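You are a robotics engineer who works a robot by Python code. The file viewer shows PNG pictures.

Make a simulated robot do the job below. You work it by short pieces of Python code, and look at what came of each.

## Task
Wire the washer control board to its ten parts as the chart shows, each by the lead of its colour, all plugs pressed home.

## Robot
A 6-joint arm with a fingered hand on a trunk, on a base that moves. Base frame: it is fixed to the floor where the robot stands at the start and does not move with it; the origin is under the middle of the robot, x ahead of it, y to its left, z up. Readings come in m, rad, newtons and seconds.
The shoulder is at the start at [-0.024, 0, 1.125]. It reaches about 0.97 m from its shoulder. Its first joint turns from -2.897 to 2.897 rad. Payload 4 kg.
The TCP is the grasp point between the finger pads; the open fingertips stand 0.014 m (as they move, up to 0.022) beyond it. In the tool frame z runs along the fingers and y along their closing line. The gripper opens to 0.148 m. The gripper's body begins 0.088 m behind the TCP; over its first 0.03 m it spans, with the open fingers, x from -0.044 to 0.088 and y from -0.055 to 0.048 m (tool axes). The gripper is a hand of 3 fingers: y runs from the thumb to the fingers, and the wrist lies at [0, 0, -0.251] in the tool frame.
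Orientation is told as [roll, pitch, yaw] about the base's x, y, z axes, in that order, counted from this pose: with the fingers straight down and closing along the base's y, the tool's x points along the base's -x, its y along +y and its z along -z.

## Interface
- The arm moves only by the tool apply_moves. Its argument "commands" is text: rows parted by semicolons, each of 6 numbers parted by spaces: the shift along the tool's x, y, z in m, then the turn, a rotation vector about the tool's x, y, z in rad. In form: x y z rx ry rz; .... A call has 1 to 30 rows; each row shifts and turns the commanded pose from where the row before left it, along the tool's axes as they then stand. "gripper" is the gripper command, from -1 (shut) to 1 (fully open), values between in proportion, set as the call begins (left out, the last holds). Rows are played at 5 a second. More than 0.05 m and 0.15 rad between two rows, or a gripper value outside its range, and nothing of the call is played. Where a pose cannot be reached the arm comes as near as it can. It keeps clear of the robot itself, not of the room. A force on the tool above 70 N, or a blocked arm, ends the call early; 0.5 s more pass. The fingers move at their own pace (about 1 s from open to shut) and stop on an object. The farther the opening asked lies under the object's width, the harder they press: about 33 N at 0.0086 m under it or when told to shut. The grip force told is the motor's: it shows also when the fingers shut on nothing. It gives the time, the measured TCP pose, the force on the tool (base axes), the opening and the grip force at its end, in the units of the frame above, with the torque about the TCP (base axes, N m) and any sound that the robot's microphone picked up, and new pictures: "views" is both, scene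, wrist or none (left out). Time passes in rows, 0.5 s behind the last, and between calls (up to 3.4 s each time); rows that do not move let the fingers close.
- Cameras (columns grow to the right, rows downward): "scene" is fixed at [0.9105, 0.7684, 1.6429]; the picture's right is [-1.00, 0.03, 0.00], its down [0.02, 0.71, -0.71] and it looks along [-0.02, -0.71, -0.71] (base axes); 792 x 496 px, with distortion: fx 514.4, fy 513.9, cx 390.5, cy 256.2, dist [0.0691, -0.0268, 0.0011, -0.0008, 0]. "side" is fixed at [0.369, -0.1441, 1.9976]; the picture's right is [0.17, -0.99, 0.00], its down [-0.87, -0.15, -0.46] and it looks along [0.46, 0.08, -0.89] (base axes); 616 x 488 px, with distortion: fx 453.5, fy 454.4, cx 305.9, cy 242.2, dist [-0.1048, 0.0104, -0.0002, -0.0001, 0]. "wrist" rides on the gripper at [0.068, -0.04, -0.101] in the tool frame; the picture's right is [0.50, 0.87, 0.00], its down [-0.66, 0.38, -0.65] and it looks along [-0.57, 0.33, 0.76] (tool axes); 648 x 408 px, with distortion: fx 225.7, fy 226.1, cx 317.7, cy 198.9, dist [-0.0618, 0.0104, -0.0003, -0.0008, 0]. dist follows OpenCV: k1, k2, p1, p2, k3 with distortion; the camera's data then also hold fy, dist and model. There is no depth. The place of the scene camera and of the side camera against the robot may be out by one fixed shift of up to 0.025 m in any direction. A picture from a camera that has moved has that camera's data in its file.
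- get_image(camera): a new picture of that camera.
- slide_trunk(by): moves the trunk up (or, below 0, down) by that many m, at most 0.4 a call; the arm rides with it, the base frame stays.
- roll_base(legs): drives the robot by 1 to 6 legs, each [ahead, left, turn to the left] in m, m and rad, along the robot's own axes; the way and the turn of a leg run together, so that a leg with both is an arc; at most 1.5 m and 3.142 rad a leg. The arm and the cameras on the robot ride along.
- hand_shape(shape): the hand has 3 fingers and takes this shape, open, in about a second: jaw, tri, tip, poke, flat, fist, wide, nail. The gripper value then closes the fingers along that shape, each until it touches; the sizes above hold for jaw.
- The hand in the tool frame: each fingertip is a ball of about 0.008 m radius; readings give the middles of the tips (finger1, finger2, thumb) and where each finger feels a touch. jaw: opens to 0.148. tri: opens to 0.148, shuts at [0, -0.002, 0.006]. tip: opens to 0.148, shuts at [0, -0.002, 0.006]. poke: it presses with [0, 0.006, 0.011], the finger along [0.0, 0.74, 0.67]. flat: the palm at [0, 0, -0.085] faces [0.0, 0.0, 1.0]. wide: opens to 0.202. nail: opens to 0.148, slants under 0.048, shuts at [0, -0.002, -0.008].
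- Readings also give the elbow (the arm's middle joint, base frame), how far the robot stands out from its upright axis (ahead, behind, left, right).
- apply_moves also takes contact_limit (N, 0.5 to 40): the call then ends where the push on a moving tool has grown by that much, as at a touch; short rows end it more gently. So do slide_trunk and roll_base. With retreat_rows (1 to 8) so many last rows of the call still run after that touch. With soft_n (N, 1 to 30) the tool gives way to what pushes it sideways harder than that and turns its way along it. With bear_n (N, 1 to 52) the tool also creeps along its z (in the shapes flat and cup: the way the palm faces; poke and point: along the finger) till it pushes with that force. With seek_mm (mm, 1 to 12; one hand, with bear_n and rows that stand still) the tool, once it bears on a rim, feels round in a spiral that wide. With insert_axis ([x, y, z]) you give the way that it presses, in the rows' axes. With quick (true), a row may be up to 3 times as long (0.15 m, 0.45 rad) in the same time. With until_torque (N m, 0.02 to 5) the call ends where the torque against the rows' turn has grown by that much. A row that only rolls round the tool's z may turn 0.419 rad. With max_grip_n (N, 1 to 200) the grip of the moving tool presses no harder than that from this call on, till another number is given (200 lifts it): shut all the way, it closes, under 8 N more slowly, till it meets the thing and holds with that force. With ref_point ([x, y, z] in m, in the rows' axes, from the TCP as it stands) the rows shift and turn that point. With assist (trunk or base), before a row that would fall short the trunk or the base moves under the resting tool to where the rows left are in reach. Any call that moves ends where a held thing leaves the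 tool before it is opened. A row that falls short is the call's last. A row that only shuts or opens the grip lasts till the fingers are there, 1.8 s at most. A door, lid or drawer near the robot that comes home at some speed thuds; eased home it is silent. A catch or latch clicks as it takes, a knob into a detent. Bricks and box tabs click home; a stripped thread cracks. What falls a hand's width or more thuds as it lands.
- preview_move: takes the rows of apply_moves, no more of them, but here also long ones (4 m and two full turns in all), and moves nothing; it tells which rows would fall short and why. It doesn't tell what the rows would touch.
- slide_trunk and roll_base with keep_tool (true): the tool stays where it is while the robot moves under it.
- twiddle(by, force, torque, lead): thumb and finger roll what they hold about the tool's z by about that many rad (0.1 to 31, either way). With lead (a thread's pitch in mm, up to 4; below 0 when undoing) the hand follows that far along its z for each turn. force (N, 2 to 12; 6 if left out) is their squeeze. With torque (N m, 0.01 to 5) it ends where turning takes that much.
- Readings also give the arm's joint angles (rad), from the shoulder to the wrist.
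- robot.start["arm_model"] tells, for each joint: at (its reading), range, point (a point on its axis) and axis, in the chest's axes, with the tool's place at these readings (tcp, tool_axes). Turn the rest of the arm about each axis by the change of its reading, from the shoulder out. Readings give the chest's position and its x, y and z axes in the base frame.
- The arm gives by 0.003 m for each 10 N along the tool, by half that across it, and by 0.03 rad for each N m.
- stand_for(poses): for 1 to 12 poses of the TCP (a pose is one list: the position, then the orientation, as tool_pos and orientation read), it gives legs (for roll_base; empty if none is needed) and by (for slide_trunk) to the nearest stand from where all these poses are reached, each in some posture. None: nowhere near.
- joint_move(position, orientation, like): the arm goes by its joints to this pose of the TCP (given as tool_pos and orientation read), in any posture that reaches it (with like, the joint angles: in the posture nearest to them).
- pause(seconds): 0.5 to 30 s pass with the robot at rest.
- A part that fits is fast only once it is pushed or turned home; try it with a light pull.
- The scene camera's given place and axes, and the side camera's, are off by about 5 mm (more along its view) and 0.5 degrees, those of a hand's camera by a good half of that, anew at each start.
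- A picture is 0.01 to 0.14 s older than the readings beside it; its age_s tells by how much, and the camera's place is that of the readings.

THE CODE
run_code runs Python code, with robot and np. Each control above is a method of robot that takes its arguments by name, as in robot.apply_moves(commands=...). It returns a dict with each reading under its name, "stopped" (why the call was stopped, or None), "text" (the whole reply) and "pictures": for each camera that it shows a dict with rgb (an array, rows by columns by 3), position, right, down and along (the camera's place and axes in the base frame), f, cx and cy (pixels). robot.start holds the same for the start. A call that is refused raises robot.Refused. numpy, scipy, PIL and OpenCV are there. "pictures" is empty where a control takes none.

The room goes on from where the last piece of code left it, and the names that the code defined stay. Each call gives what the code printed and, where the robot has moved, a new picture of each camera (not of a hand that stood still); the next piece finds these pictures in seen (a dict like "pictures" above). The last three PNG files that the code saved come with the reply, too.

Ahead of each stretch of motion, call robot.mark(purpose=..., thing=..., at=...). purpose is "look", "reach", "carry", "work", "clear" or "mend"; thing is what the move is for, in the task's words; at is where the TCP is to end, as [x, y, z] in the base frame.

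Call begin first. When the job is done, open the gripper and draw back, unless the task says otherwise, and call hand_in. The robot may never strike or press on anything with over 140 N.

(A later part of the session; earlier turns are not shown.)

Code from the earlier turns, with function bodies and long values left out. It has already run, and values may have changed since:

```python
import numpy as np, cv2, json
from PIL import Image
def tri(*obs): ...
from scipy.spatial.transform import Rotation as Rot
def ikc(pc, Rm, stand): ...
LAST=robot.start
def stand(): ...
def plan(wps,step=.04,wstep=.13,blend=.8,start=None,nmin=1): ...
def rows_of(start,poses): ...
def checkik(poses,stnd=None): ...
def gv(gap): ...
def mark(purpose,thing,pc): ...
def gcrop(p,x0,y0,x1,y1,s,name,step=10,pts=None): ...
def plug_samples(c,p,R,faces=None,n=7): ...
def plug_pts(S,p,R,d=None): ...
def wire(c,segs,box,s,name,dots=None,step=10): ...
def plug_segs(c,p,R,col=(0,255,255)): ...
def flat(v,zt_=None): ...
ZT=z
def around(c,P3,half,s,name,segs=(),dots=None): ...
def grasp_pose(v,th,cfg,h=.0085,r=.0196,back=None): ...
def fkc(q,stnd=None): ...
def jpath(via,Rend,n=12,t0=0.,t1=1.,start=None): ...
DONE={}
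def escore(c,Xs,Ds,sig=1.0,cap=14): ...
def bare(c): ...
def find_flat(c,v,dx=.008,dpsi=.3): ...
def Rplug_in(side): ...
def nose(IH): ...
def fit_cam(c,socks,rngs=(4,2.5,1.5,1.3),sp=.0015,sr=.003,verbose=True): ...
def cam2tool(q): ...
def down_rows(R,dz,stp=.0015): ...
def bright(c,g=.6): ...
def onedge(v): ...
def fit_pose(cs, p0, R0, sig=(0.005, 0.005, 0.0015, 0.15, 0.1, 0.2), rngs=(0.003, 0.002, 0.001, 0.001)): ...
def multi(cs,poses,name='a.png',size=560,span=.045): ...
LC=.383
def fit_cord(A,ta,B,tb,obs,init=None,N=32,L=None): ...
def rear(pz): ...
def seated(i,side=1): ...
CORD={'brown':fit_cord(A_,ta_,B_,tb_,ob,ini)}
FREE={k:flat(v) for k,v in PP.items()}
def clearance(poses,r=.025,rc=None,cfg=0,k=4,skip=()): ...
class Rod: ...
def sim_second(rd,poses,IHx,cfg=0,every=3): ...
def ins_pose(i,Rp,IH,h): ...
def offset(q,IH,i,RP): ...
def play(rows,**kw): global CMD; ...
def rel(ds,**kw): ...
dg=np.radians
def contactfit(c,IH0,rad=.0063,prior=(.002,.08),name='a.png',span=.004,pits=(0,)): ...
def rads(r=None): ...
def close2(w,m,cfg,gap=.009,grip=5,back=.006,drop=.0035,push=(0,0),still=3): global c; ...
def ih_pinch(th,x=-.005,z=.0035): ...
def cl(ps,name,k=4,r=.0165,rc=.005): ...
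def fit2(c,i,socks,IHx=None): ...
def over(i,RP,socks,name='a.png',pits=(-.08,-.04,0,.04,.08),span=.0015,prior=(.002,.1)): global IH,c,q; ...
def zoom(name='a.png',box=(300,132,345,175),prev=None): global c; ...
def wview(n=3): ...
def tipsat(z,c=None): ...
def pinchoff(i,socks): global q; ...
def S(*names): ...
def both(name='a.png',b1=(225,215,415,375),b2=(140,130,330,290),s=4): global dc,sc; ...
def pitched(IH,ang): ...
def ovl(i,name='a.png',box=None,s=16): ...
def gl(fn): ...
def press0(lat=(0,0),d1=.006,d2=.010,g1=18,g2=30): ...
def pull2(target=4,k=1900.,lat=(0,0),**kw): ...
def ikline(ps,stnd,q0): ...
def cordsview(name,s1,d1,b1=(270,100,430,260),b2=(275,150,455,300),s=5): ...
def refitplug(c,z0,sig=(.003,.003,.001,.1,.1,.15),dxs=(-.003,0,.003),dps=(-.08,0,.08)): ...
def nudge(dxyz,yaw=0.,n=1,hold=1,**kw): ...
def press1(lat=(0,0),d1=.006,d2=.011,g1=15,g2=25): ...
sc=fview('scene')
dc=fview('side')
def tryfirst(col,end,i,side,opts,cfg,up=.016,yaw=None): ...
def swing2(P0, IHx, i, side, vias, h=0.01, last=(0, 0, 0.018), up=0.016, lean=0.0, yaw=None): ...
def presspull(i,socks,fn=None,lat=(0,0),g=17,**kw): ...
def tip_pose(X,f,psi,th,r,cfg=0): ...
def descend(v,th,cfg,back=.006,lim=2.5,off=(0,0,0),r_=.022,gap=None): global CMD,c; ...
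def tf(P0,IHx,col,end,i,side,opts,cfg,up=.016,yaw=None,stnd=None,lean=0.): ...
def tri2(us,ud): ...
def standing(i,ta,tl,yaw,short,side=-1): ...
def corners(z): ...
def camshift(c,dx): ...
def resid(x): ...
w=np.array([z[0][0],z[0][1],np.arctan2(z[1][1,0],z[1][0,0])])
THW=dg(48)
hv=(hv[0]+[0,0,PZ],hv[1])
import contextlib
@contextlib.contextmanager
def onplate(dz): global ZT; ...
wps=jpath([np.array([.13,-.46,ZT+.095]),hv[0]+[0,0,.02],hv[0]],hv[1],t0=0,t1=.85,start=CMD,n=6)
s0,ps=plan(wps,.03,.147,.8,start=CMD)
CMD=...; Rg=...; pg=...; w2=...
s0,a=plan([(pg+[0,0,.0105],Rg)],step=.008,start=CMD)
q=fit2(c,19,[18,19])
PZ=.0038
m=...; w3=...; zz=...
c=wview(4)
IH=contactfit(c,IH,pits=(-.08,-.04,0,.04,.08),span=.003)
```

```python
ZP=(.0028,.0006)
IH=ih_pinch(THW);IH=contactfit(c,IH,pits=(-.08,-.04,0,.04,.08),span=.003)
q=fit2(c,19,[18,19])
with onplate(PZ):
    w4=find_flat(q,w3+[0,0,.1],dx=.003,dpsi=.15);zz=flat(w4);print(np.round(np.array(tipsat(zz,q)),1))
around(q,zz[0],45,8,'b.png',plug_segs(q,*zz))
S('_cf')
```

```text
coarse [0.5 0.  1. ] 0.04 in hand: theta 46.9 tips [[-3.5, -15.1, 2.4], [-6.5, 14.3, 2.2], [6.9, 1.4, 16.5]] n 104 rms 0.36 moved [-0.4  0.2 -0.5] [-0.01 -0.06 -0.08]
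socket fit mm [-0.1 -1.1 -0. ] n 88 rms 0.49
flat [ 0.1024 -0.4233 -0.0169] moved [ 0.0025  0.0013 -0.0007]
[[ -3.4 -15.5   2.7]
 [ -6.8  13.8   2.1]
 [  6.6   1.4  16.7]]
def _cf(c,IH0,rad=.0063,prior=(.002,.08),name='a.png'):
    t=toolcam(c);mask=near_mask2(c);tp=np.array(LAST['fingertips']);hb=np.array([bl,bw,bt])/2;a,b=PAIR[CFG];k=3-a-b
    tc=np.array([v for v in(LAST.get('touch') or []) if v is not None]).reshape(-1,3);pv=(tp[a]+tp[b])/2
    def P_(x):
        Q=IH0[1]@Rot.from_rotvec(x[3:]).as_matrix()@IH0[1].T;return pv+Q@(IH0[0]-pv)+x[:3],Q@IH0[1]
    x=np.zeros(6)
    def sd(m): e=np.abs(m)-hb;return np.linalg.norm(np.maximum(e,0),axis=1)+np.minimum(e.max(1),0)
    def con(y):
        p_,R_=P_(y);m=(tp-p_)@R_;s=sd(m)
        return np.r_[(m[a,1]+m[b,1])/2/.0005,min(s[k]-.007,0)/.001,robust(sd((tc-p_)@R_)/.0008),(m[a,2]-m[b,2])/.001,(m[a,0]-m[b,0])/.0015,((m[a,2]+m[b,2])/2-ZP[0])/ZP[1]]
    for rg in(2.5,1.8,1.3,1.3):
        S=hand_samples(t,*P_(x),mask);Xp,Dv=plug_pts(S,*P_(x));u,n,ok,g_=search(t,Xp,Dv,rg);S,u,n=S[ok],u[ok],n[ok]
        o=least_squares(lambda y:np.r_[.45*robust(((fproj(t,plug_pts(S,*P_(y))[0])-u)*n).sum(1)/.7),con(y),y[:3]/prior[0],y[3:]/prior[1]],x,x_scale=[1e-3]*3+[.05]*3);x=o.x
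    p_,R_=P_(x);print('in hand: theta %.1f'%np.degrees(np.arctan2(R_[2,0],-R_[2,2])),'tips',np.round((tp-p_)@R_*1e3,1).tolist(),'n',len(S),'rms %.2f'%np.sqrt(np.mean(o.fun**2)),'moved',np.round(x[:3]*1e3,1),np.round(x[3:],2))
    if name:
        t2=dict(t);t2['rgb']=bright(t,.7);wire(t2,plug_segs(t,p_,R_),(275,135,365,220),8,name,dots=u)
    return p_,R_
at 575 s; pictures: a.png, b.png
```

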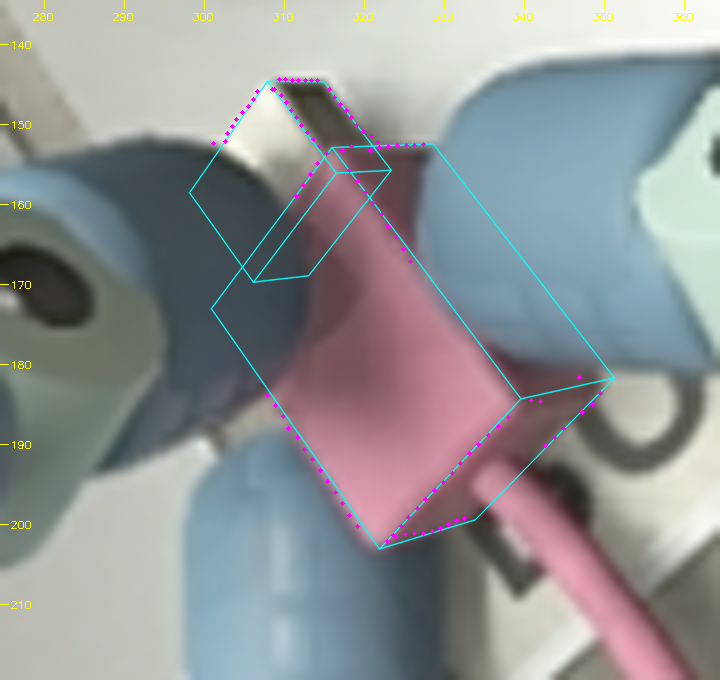

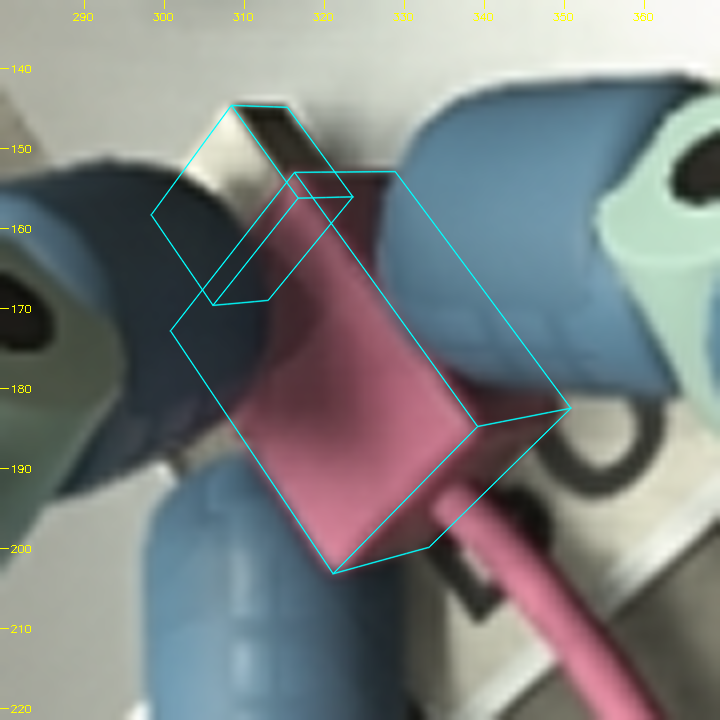

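```python
CMD=cam2tool(q);IHx=pitched(IH,dg(2));RP=Rplug_in(-1)
pe,Re=ins_pose(19,RP,IHx,.009);print(pe-[0,0,ZT],checkik([(pe,Re)]))
p0,R0=CMD;P1=(p0+[-.003,0,.018],R0)
qa=ikc(*P1,stand())[0][0];qb=ikc(pe+[0,0,.012],Re,stand())[0][0]
def blendpath(b):
    out=[P1];Pw=np.array([P1[0],[.098,-.432,ZT+.075],[.125,-.45,ZT+.102],pe+[-.002,0,.016]]);s=[0,.25,.65,1]
    for u in np.linspace(0,1,11)[1:]:
        Rj=fkc(qa+(qb-qa)*u)[1];Rg=Rot.from_rotvec(u*Rot.from_matrix(Re@R0.T).as_rotvec()).as_matrix()@R0
        out.append((np.array([np.interp(u,s,Pw[:,k]) for k in range(3)]),Rot.from_rotvec(b*Rot.from_matrix(Rg@Rj.T).as_rotvec()).as_matrix()@Rj))
    return out+[(pe,Re)]
for b in (0,.4,.6,.8):
    s0,ps=plan(blendpath(b),.03,.147,.8,start=CMD);print(b,len(ps),checkik(ps),cl(ps[1:],'pinkL',k=3))
```

```text
[ 0.1539 -0.46    0.0793] margin 0.56 reach 0.688 jump 2.37
0 31 margin 0.14 reach 0.688 jump 0.11 [((17.8, 29, 25), 'sock19'), ((19.8, 0, 24), 'part19'), ((22.2, 0, 12), 'table')]
0.4 32 margin 0.14 reach 0.688 jump 0.15 [((17.8, 30, 25), 'sock19'), ((21.0, 0, 24), 'part19'), ((27.7, 0, 12), 'table')]
0.6 23 margin -0.11 reach 0.688 jump 6.14 [((17.8, 21, 25), 'sock19'), ((26.2, 21, 27), 'part19'), ((41.2, 0, 12), 'part18')]
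0.8 17 margin -0.08 reach 0.688 jump 6.14 [((17.8, 15, 25), 'sock19'), ((25.6, 0, 24), 'part19'), ((39.4, 0, 12), 'part18')]
at 575 s; pictures: none, as the robot has not moved
```

```python
s0,ps=plan(blendpath(0.),.03,.147,.8,start=CMD)
rd=Rod(seated(9,-1),flat(w4,ZT+PZ),CORD['pink'],Lg=.11,mp=.2)
for _ in range(6): rd.step(B=flat(w4,ZT+PZ))
r2=sim_second(rd,[CMD]+ps+[ps[-1]]*4,IHx,0);print(np.round(r2.curve()[2::3]-[0,0,ZT],3).tolist())
mark('mend','pink lead, plug to the buzzer',ps[-1][0]);r=play(rows_of(CMD,ps)+[np.zeros(6)],gripper=gv(.009),max_grip_n=10)
FREE.pop('pinkL',None);IH=IHx;d,rv=over(19,RP,[18,19]);print(d,rv,rads())
```

```text
hand-cord mm [ 33  31  29  26  16   6  -2  -2 -11  -2  -4   6  10  -3  -4   7  16  23  27  30  33  33  33  33] twist -1.71
[[0.001, -0.272, 0.08], [0.01, -0.286, 0.125], [0.027, -0.311, 0.162], [0.053, -0.344, 0.185], [0.084, -0.38, 0.191], [0.115, -0.413, 0.178], [0.14, -0.438, 0.146], [0.153, -0.449, 0.102]]
t 582.6 tcp [ 0.1551 -0.459   0.9373] F [-0.1 -0.3  0.6] gap 0.0121 grip 9.8 |  | 
    tips [[0.0151, 0.0039, 0.0057], [-0.0134, 0.0027, 0.005], [0.0005, -0.0067, 0.0024]] touch [[0.0095, 0.0036, 0.0053], [-0.0085, 0.0048, 0.005], [-0.0001, -0.0009, 0.0057]]
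    stops so far: 1
    off command mm [ 1.2  1.  -1.7]
coarse [1.5 0.  1. ] 0.08 in hand: theta 55.3 tips [[-3.5, -14.2, 2.9], [-5.3, 14.2, 2.9], [-1.2, 1.1, 12.8]] n 88 rms 0.23 moved [ 0.2 -0.1  0.2] [0.05 0.03 0.01]
socket fit mm [ 1.5  0.7 -1.9] n 65 rms 0.53
nose - slot mm [2.7 4.4 4.6] plug rot [ 0.118 -0.01  -0.048]
[0.0027 0.0044 0.0046] [ 0.1176 -0.0095 -0.0483] r [15.6 13.7  6.7] touch [1, 1, 1]
at 583 s; pictures: scene, wrist, side, a.png
```

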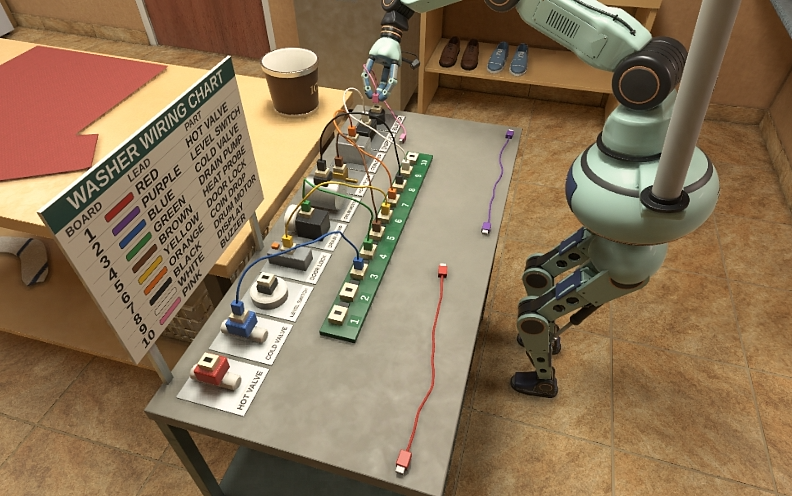

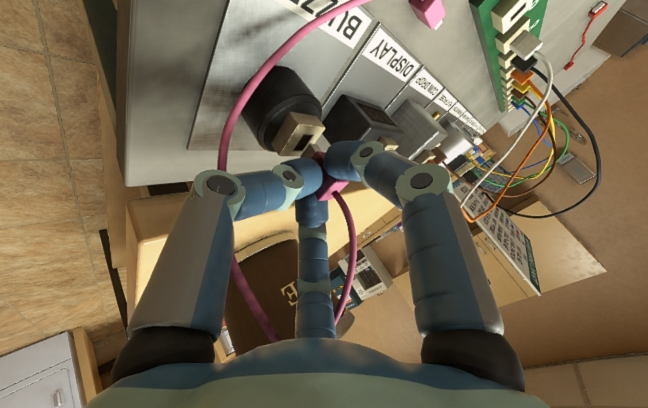

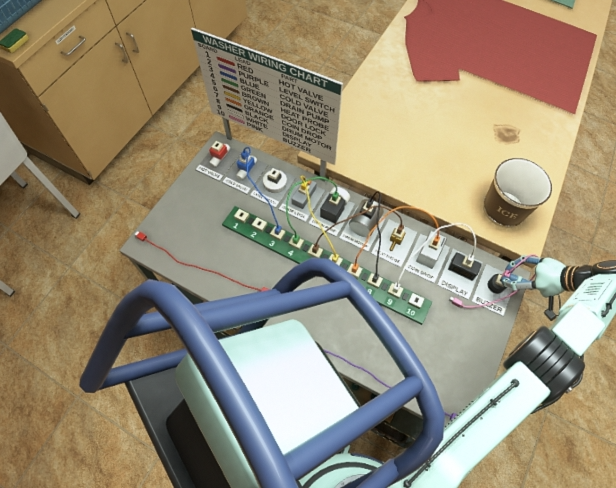

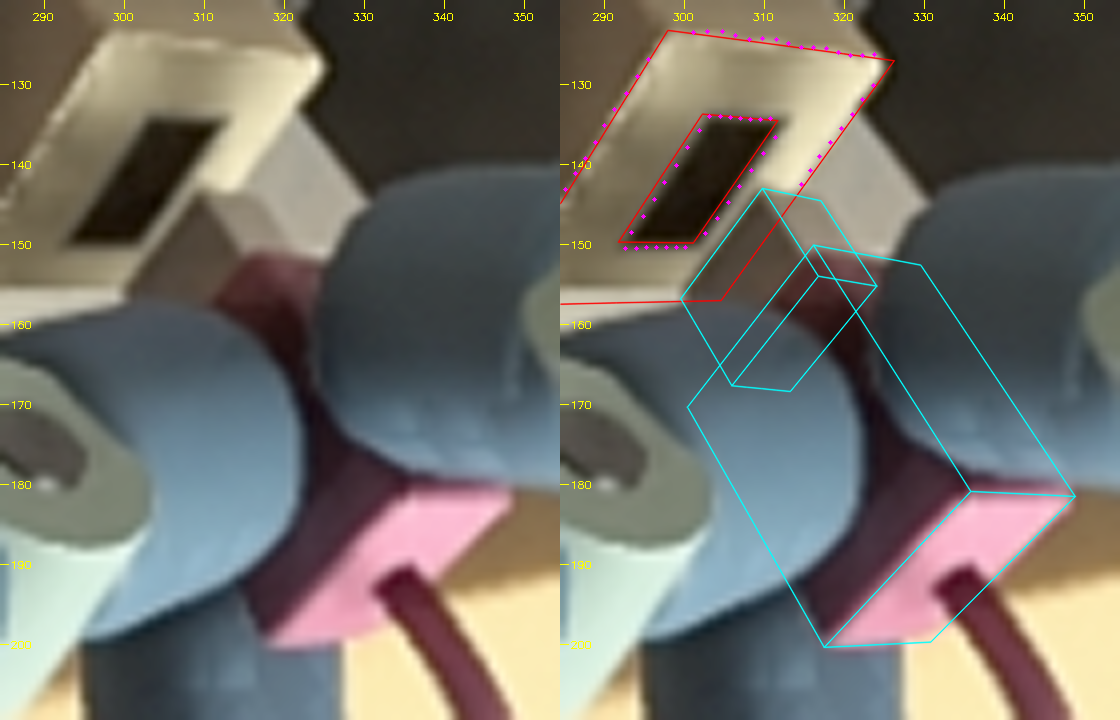

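```python
DONE.pop(9,None)
def lineup(d,rv,h=.0025,n=2):
    global CMD
    CMD=cam2tool(q);p,R=CMD;pv=p+R@nose(IH);ps=[]
    for t in np.linspace(0,1,n+1)[1:]:
        Q=Rot.from_rotvec(-rv*t).as_matrix();ps.append((pv+np.array([-d[0],-d[1],h-d[2]])*t+Q@(p-pv),Q@R))
    return play(rows_of(CMD,ps))
mark('work','pink plug into the buzzer socket',CMD[0]+[0,0,-.014])
r=lineup(d,rv*[.8,.3,.8]);d,rv=over(19,RP,[18,19],pits=(-.03,0,.03),span=.001,prior=(.001,.05));print(rads())
ovl(19,'b.png',box=(290,130,335,170),s=16)
```

```text
t 583.4 tcp [ 0.152  -0.4619  0.9371] F [-0.6 -0.1 -0.4] gap 0.0121 grip 10.0 |  | 
    tips [[0.0151, 0.0039, 0.0057], [-0.0134, 0.0027, 0.005], [0.0005, -0.0067, 0.0024]] touch [[0.0109, 0.0039, 0.0063], [-0.0077, 0.0041, 0.005], [-0.0006, -0.0011, 0.0057]]
    stops so far: 1
    off command mm [-2.  -2.6  2.4]
coarse [0. 0. 0.] 0 in hand: theta 55.5 tips [[-3.6, -14.0, 2.8], [-5.2, 14.4, 2.8], [-1.2, 1.2, 12.7]] n 85 rms 0.26 moved [ 0.2 -0.1 -0.1] [-0.    0.    0.01]
socket fit mm [ 1.2  0.  -0.7] n 51 rms 0.40
nose - slot mm [-0.7 -2.1  3.7] plug rot [ 0.024 -0.028 -0.008]
r [15.6 13.7  6.7] touch [1, 1, 1]
px per mm a,l,z [[-0.84, 1.1], [1.1, 0.18], [0.68, 1.11]]
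at 583 s; pictures: scene, wrist, side, a.png, b.png
```

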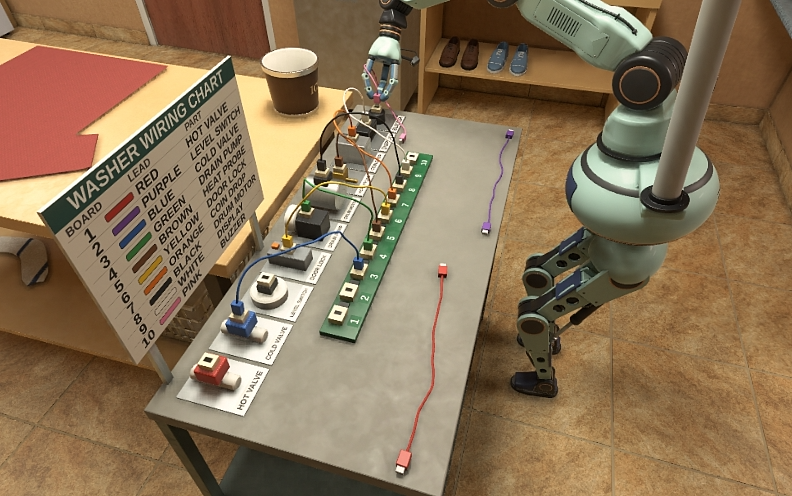

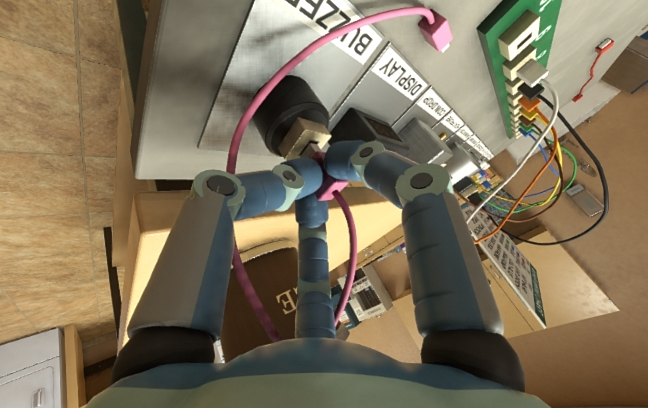

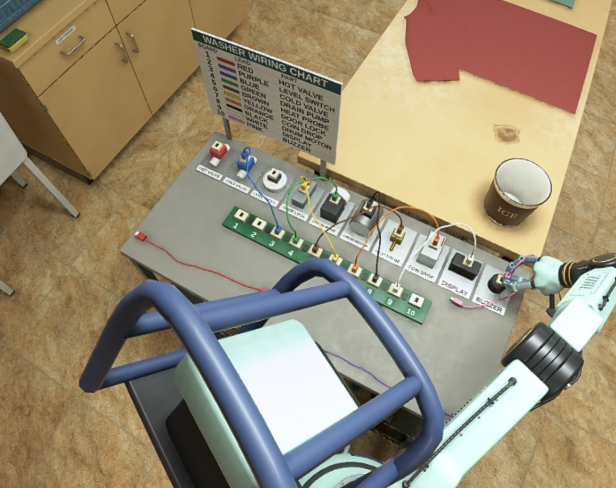

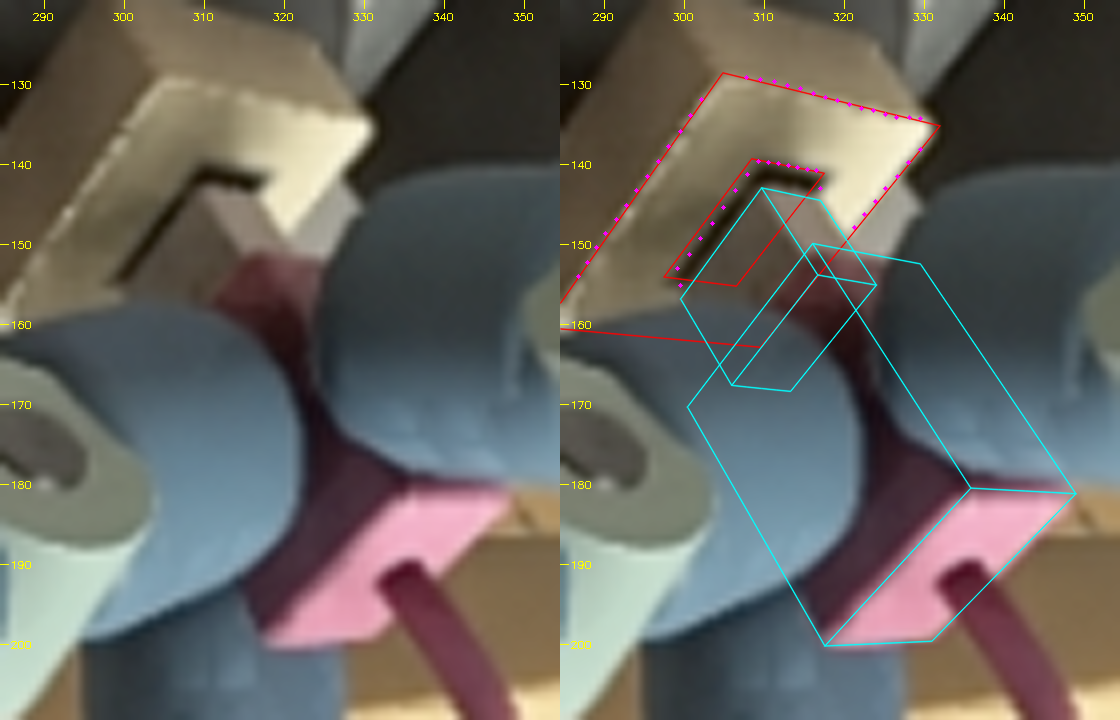

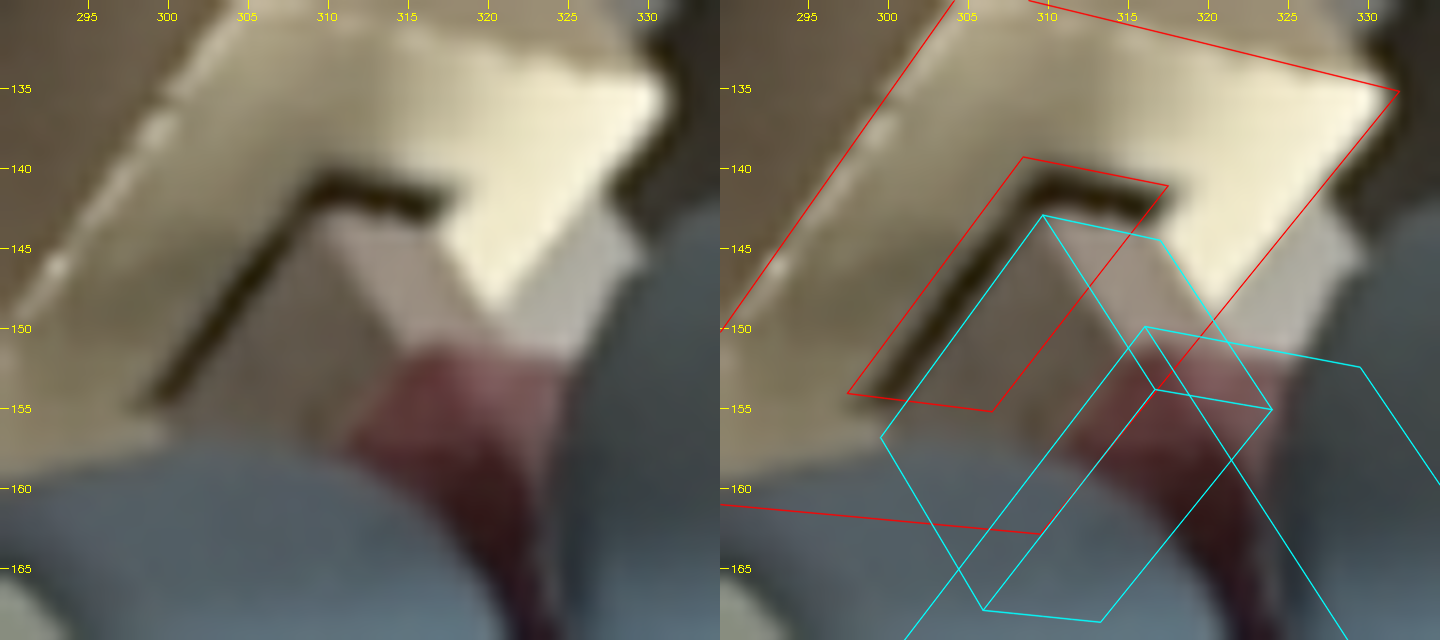

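```python
r=rel([[.0004,.0014,-.0008]]+[[0,0,-.0016]]*6,contact_limit=4)
zoom(box=(290,130,335,175));pinchoff(19,[18,19]);print(offset(q,IH,19,RP),rads())
```

```text
t 585.3 tcp [ 0.1539 -0.4592  0.9321] F [0.1 0.3 1. ] gap 0.0123 grip 9.9 | stopped in row 7: the force on the tool changed by as much as was aske | 
    tips [[0.0151, 0.0039, 0.0057], [-0.0138, 0.003, 0.0054], [0.0005, -0.0067, 0.0024]] touch [[0.0098, 0.0039, 0.0055], [-0.008, 0.0035, 0.0054], [-0.0002, -0.0008, 0.0048]]
    stops so far: 1
    off command mm [0. 0. 0.]
socket fit mm [ 0.2  0.3 -0.8] n 33 rms 0.42
pinch - slot mm [-0.8 -2.9 23.8] hand tilt 36.1
nose - slot mm [-0.5  0.3 -1.4] plug rot [ 0.025 -0.026 -0.007]
(array([-0.0005,  0.0003, -0.0014]), array([ 0.0254, -0.0257, -0.0071])) r [15.6 14.1  6.7] touch [1, 1, 1]
at 585 s; pictures: scene, wrist, side, a.png
```

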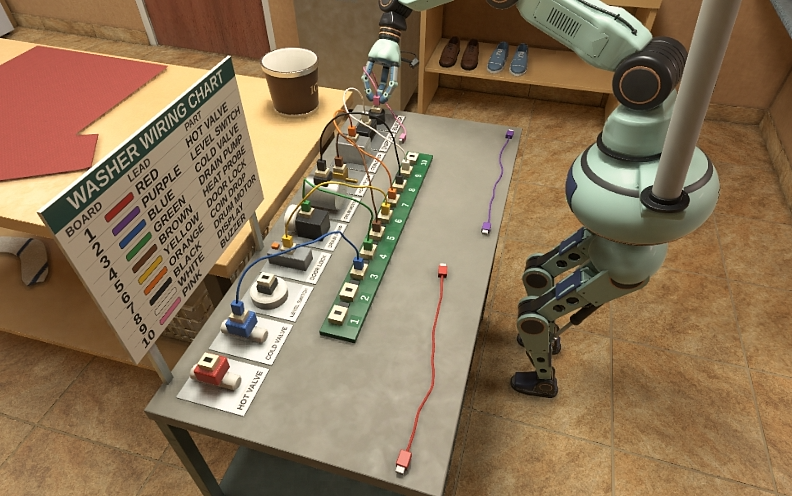

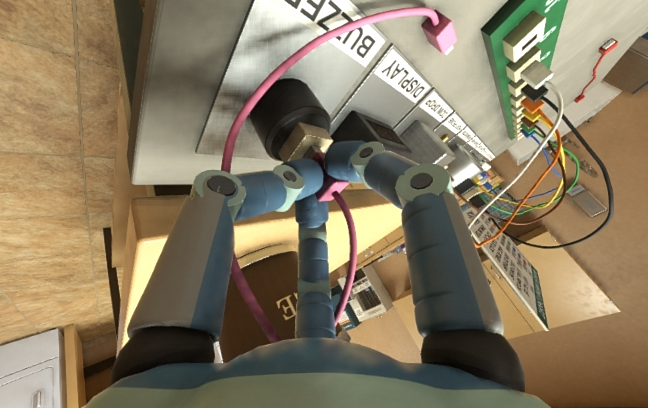

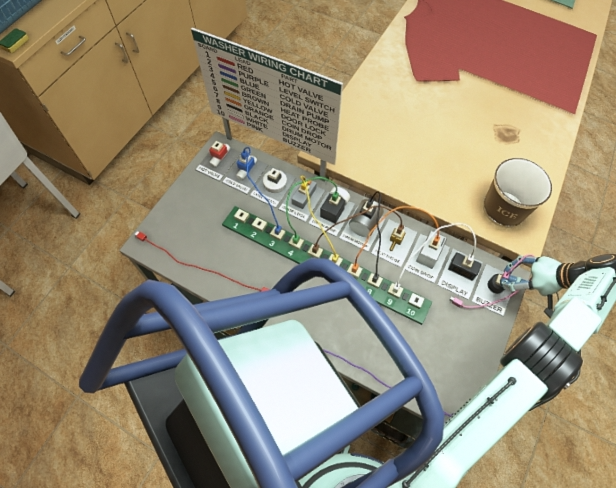

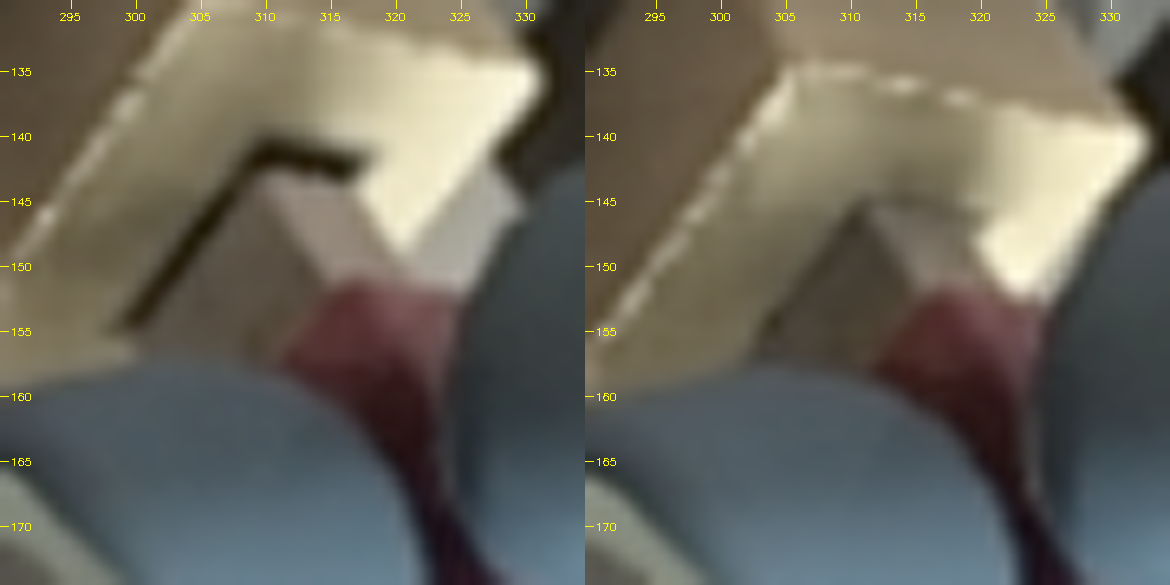

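```python
ok=presspull(19,[18,19],fn=press0,lat=(.0002,0));print(ok)
```

```text
t 586.0 tcp [ 0.1529 -0.4601  0.9289] F [-0.   0.4  5.9] gap 0.012 grip 18.1 |  | 
    tips [[0.014, 0.0038, 0.0048], [-0.0128, 0.0035, 0.0048], [-0.0004, -0.0037, 0.0005]] touch [[0.0103, 0.0036, 0.0059], [-0.008, 0.0023, 0.0054], [-0.0009, 0.0014, 0.0036]]
    stops so far: 1
    off command mm [-1.3 -0.9  2.8]
snap False r [14.5 13.3  3.7] touch [1, 1, 1]
t 586.9 tcp [ 0.1535 -0.461   0.9216] F [ 0.8 -1.8 12.1] gap 0.0116 grip 25.1 |  | snap
    tips [[0.0137, 0.0043, 0.0043], [-0.0127, 0.0024, 0.0048], [-0.0003, -0.0018, -0.0003]] touch [[0.0086, 0.0055, 0.0051], [-0.0082, 0.0021, 0.0038], [-0.0015, 0.002, 0.0053]]
    heard: snap
    stops so far: 1
    off command mm [-0.6 -1.8  5.5]
snap True r [14.4 12.9  1.8] touch [1, 1, 1]
t 588.4 tcp [ 0.1526 -0.4598  0.9244] F [-0.8 -0.6 -2.6] gap 0.0098 grip 12.8 |  | 
    tips [[0.0146, 0.0036, 0.0056], [-0.0133, 0.0008, 0.0051], [0.0009, -0.0037, 0.0013]] touch [[0.0101, 0.0034, 0.006], [-0.008, 0.001, 0.0048], [-0.0004, 0.0011, 0.0051]]
    stops so far: 1
    off command mm [-1.6 -0.7 -0.2]
r [15.  13.3  3.8] touch [1, 1, 1]
socket fit mm [-0.5 -0.4 -0.7] n 12 rms 0.13
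pinch - slot mm [-1.9 -5.7 15.9] hand tilt 36.0
True
at 588 s; pictures: scene, wrist, side, a.png
```

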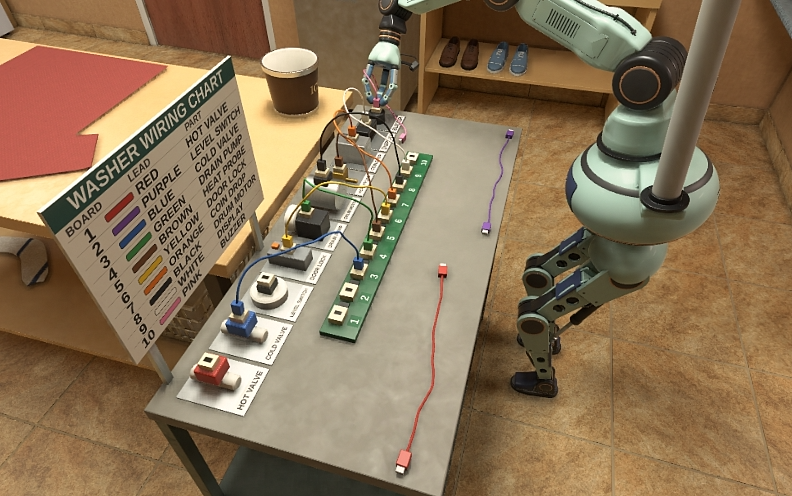

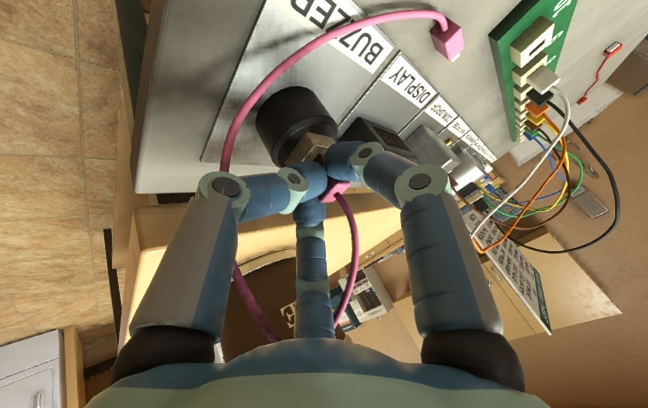

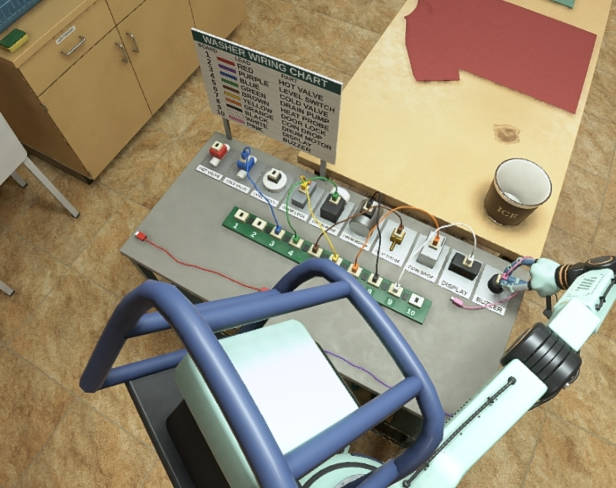

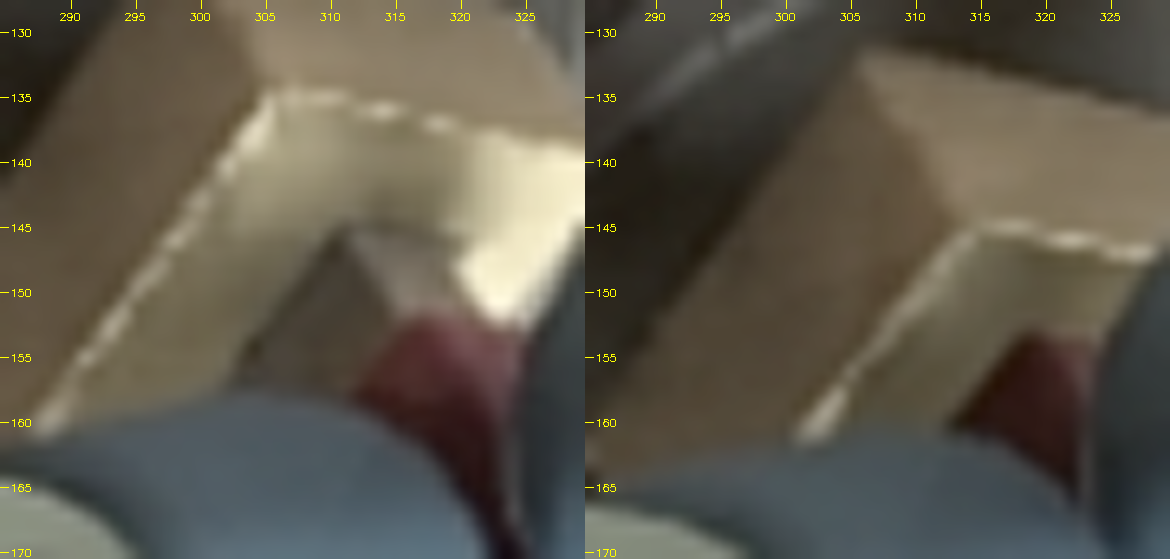

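```python
DONE[19]='pink'
both('a.png',b1=(345,45,435,150),b2=(445,225,535,330),s=9)
c=wview(3);gcrop(dict(c,rgb=bright(c,.7)),180,0,500,380,3,'b.png',20)
```

```text
at 588 s; pictures: a.png, b.png
```

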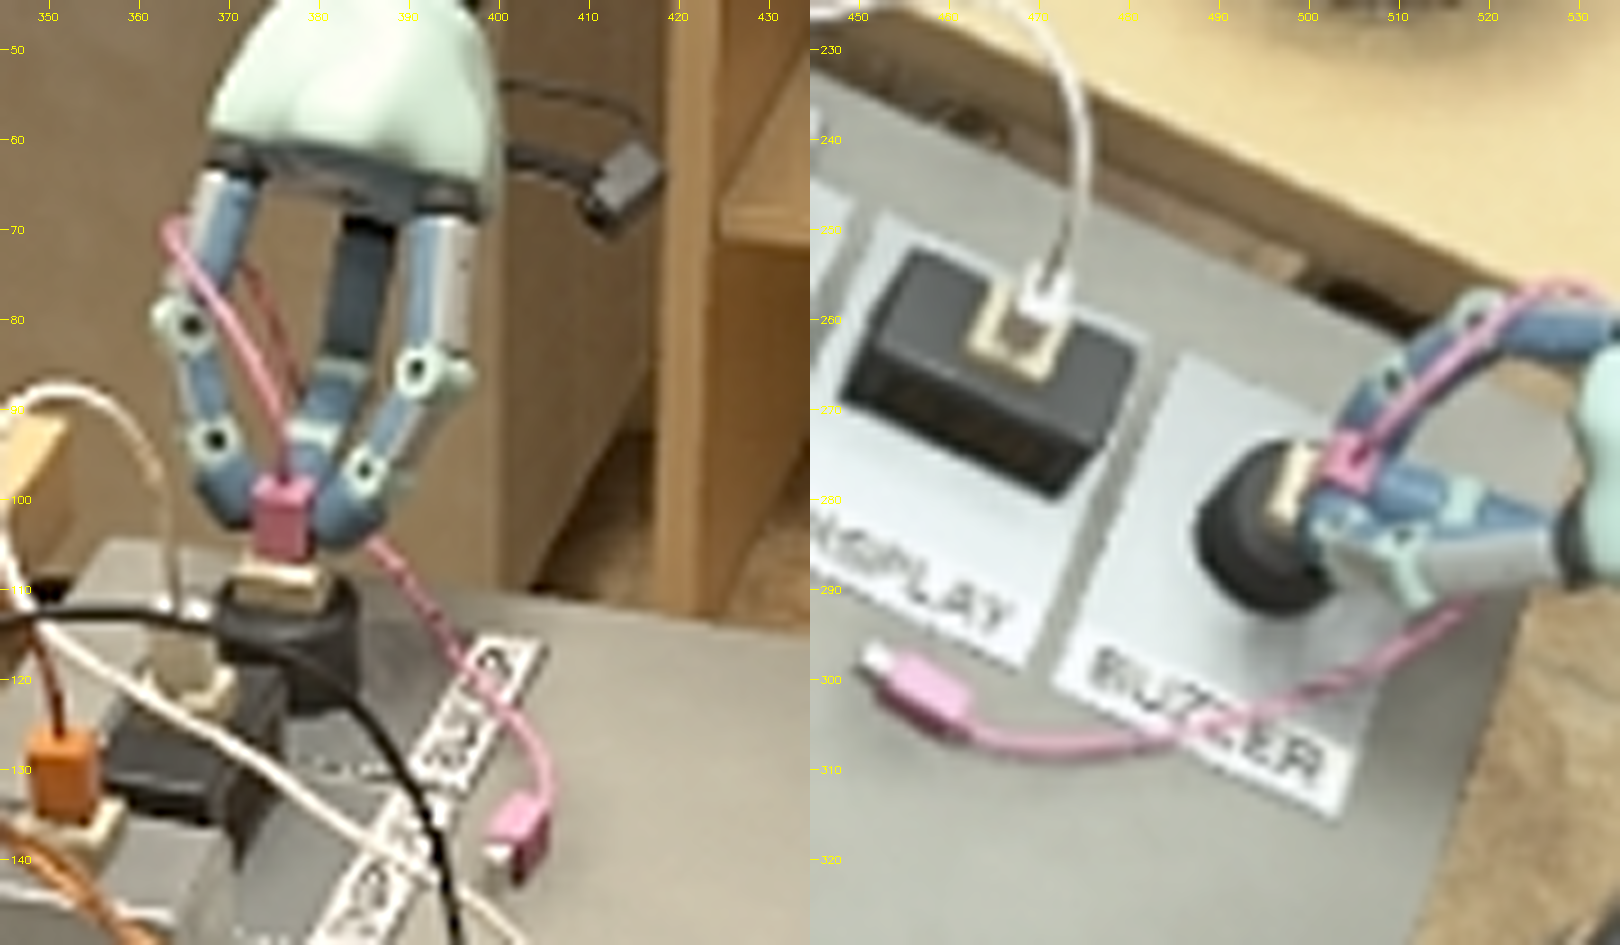

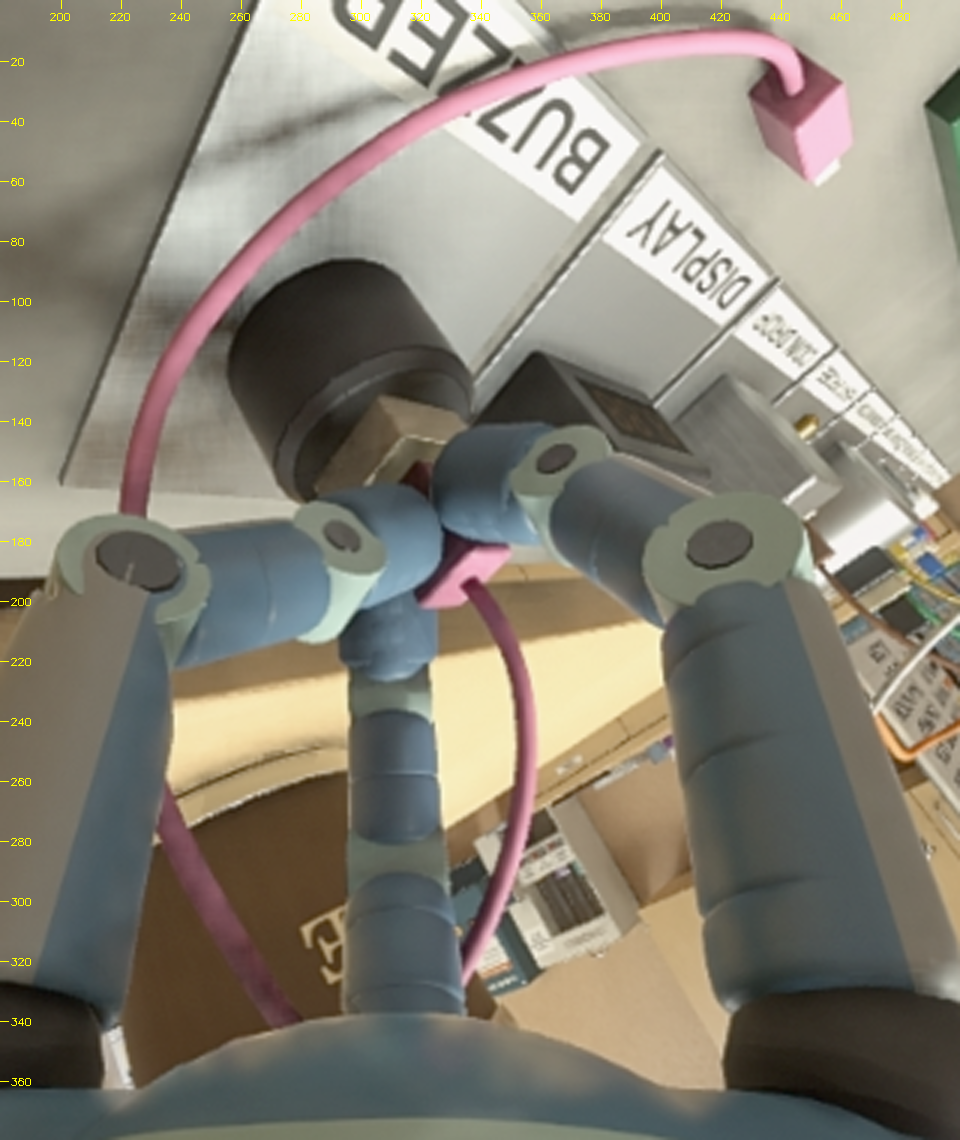

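```python
try: S('Rod')
except Exception as e: print(e)
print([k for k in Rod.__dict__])
S('rear','seated','dense','pdesc','onedge')
```

```text
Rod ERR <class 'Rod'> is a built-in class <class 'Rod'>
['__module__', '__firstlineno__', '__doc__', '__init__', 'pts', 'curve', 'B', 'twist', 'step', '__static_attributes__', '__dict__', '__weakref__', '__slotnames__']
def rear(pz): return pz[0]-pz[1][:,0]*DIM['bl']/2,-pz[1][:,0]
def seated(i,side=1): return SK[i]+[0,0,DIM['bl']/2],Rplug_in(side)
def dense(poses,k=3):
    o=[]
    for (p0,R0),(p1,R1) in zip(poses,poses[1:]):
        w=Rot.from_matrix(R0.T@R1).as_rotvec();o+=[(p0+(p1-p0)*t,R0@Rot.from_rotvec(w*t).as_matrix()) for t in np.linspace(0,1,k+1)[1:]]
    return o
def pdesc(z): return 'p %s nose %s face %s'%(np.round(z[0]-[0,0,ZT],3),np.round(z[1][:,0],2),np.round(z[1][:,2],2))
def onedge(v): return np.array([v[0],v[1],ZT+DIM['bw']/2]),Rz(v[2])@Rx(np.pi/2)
at 588 s; pictures: none, as the robot has not moved
```

```python
_R={k:getattr(Rod,k) for k in('__init__','pts','curve','B','twist','step')}
for k,f in _R.items():
    globals()['_tmpf']=f;S('_tmpf')
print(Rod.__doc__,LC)
```

```text
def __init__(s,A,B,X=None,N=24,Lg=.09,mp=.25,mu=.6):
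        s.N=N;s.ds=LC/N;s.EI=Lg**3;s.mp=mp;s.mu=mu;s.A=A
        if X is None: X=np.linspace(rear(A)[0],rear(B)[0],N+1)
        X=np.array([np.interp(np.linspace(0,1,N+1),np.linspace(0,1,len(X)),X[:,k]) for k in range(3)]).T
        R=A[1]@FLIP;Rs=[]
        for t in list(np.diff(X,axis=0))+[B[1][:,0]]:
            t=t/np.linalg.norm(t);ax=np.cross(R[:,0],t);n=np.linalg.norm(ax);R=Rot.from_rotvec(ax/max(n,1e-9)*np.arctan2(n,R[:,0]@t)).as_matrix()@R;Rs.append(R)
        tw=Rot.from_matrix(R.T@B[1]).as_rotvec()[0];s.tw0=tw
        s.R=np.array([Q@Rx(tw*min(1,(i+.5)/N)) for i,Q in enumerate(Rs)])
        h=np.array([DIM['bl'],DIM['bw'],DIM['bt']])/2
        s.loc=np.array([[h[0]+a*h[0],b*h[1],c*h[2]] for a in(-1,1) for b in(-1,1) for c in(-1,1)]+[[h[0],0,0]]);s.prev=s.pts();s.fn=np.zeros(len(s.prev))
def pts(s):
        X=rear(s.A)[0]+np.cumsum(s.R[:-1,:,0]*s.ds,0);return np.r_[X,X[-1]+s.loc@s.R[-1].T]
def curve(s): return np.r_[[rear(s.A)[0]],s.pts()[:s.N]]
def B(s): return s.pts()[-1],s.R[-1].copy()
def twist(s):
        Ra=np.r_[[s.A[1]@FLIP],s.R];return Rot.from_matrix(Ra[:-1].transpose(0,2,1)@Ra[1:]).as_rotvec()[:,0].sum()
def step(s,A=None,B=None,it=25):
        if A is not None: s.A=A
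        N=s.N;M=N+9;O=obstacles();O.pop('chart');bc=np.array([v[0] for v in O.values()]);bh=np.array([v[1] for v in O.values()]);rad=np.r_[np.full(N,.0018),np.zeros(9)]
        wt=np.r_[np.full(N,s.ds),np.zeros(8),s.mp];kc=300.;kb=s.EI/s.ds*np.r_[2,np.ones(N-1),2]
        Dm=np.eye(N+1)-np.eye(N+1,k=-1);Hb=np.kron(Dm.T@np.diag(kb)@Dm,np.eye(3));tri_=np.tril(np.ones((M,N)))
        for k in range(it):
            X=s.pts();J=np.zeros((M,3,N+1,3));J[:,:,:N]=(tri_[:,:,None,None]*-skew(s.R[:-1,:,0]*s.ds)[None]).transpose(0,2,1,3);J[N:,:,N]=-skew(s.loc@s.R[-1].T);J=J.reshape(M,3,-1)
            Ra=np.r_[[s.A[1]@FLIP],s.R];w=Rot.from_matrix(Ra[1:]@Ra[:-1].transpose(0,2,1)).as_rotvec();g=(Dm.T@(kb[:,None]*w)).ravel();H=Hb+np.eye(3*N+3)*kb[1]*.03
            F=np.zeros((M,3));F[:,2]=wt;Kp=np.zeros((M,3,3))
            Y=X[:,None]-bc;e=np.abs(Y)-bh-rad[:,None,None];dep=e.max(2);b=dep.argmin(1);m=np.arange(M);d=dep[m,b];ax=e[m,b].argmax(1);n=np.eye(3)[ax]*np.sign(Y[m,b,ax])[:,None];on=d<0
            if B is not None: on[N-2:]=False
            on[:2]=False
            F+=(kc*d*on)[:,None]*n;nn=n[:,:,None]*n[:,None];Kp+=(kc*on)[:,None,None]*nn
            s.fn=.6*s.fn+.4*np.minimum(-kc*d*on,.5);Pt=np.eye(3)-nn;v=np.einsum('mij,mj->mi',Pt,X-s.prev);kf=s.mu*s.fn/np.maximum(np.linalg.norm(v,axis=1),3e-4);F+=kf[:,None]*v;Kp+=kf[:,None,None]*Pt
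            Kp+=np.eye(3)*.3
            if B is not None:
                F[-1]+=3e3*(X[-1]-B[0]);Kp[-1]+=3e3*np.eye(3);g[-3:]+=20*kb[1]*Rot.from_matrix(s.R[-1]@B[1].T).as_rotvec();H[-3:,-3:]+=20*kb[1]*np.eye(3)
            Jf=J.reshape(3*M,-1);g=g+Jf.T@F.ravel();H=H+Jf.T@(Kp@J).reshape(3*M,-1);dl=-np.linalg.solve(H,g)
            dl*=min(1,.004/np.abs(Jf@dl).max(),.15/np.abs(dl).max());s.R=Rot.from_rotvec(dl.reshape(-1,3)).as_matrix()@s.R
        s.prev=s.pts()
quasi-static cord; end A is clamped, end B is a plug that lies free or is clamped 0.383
at 588 s; pictures: none, as the robot has not moved
```

```python
q=fit2(c,19,[18,19])
ks=[fit_cam(k,[18,17,9],sp=.002,sr=.004,verbose=False) for k in (sc,dc)]
X0=tri((sc,(402.3,136.5)),(dc,(457.3,301.5)))[0];print(X0-[0,0,ZT])
best=(-1,)
for ps_ in np.arange(60,111,5):
    zz=onedge([X0[0],X0[1],dg(ps_)]);g=np.arange(-.005,.0051,.001);G=np.array([(a,b,0) for a in g for b in g]);s_=0
    for k in [sc,dc,q]:
        Xp,Dv=plug_pts(plug_samples(bare(k),*zz),*zz);s_=s_+escore(k,Xp[None]+G[:,None],np.broadcast_to(Dv,(len(G),)+Dv.shape),sig=.7,cap=30)
    if s_.max()>best[0]: best=(s_.max(),zz[0]+G[s_.argmax()],zz[1])
zf=fit_pose([sc,dc,bare(q)],best[1],best[2],sig=(.003,.003,.002,.3,.15,.15),rngs=(.002,.001,.001));multi([sc,dc,bare(q)],[zf],'a.png',500,.06)
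A=rear(seated(19))[0];B,tb=rear(zf)
kp=np.array([A,[.17,-.465,ZT+.13],[.195,-.5,ZT+.145],[.18,-.53,ZT+.1],[.13,-.5,ZT+.04],[.07,-.45,ZT+.01],B]);tt=np.linspace(0,1,33);ini=np.array([np.interp(tt,[0,.17,.3,.45,.65,.85,1],kp[:,k]) for k in range(3)]).T
Xc=fit_cord(A,[0,0,1],B,tb,[(sc,[(375.5,92),(371,81),(366,74),(363.3,70),(365,68.7),(372,74),(377,85),(387,105),(394,115),(401,123),(405,130)]),(dc,[(510,269),(517,262),(523,257.7),(529,256.3),(517,293),(506,299),(495,303),(483,306.5),(470,307.3)]),(q,[(350,215),(356,250),(349,290),(336,323),(272,335),(250,300),(235,270),(224,160),(235,125),(260,85),(300,50),(350,25),(400,14),(440,17)])],init=ini,N=32)
print(np.round(Xc[::2]-[0,0,ZT],3).tolist());CORD['pink']=Xc;FREE['pinkR']=zf
ims=[wire(k,[(Xc[i],Xc[i+1],(0,255,255)) for i in range(0,32,2)],b,s,None,step=20) for k,b,s in((sc,(345,45,435,150),7),(dc,(445,225,550,330),7))]
Image.fromarray(np.hstack(ims)).save('b.png')
```

```text
socket fit mm [-0.5 -0.4 -0.7] n 12 rms 0.13
[ 0.0532 -0.3701  0.013 ]
pose [ 0.0526 -0.3706  0.0087] nose dir [0.1195 0.9928 0.0087] psi 1.451 width dir [ 0.0153 -0.0106  0.9998] rms 0.64
[[0.153, -0.45, 0.068], [0.154, -0.448, 0.092], [0.165, -0.454, 0.112], [0.179, -0.464, 0.128], [0.195, -0.48, 0.133], [0.195, -0.496, 0.116], [0.184, -0.505, 0.096], [0.171, -0.511, 0.077], [0.158, -0.511, 0.057], [0.145, -0.505, 0.038], [0.13, -0.494, 0.024], [0.113, -0.48, 0.014], [0.096, -0.463, 0.01], [0.08, -0.446, 0.008], [0.066, -0.426, 0.008], [0.054, -0.405, 0.008], [0.051, -0.382, 0.009]]
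at 588 s; pictures: a.png, b.png
```

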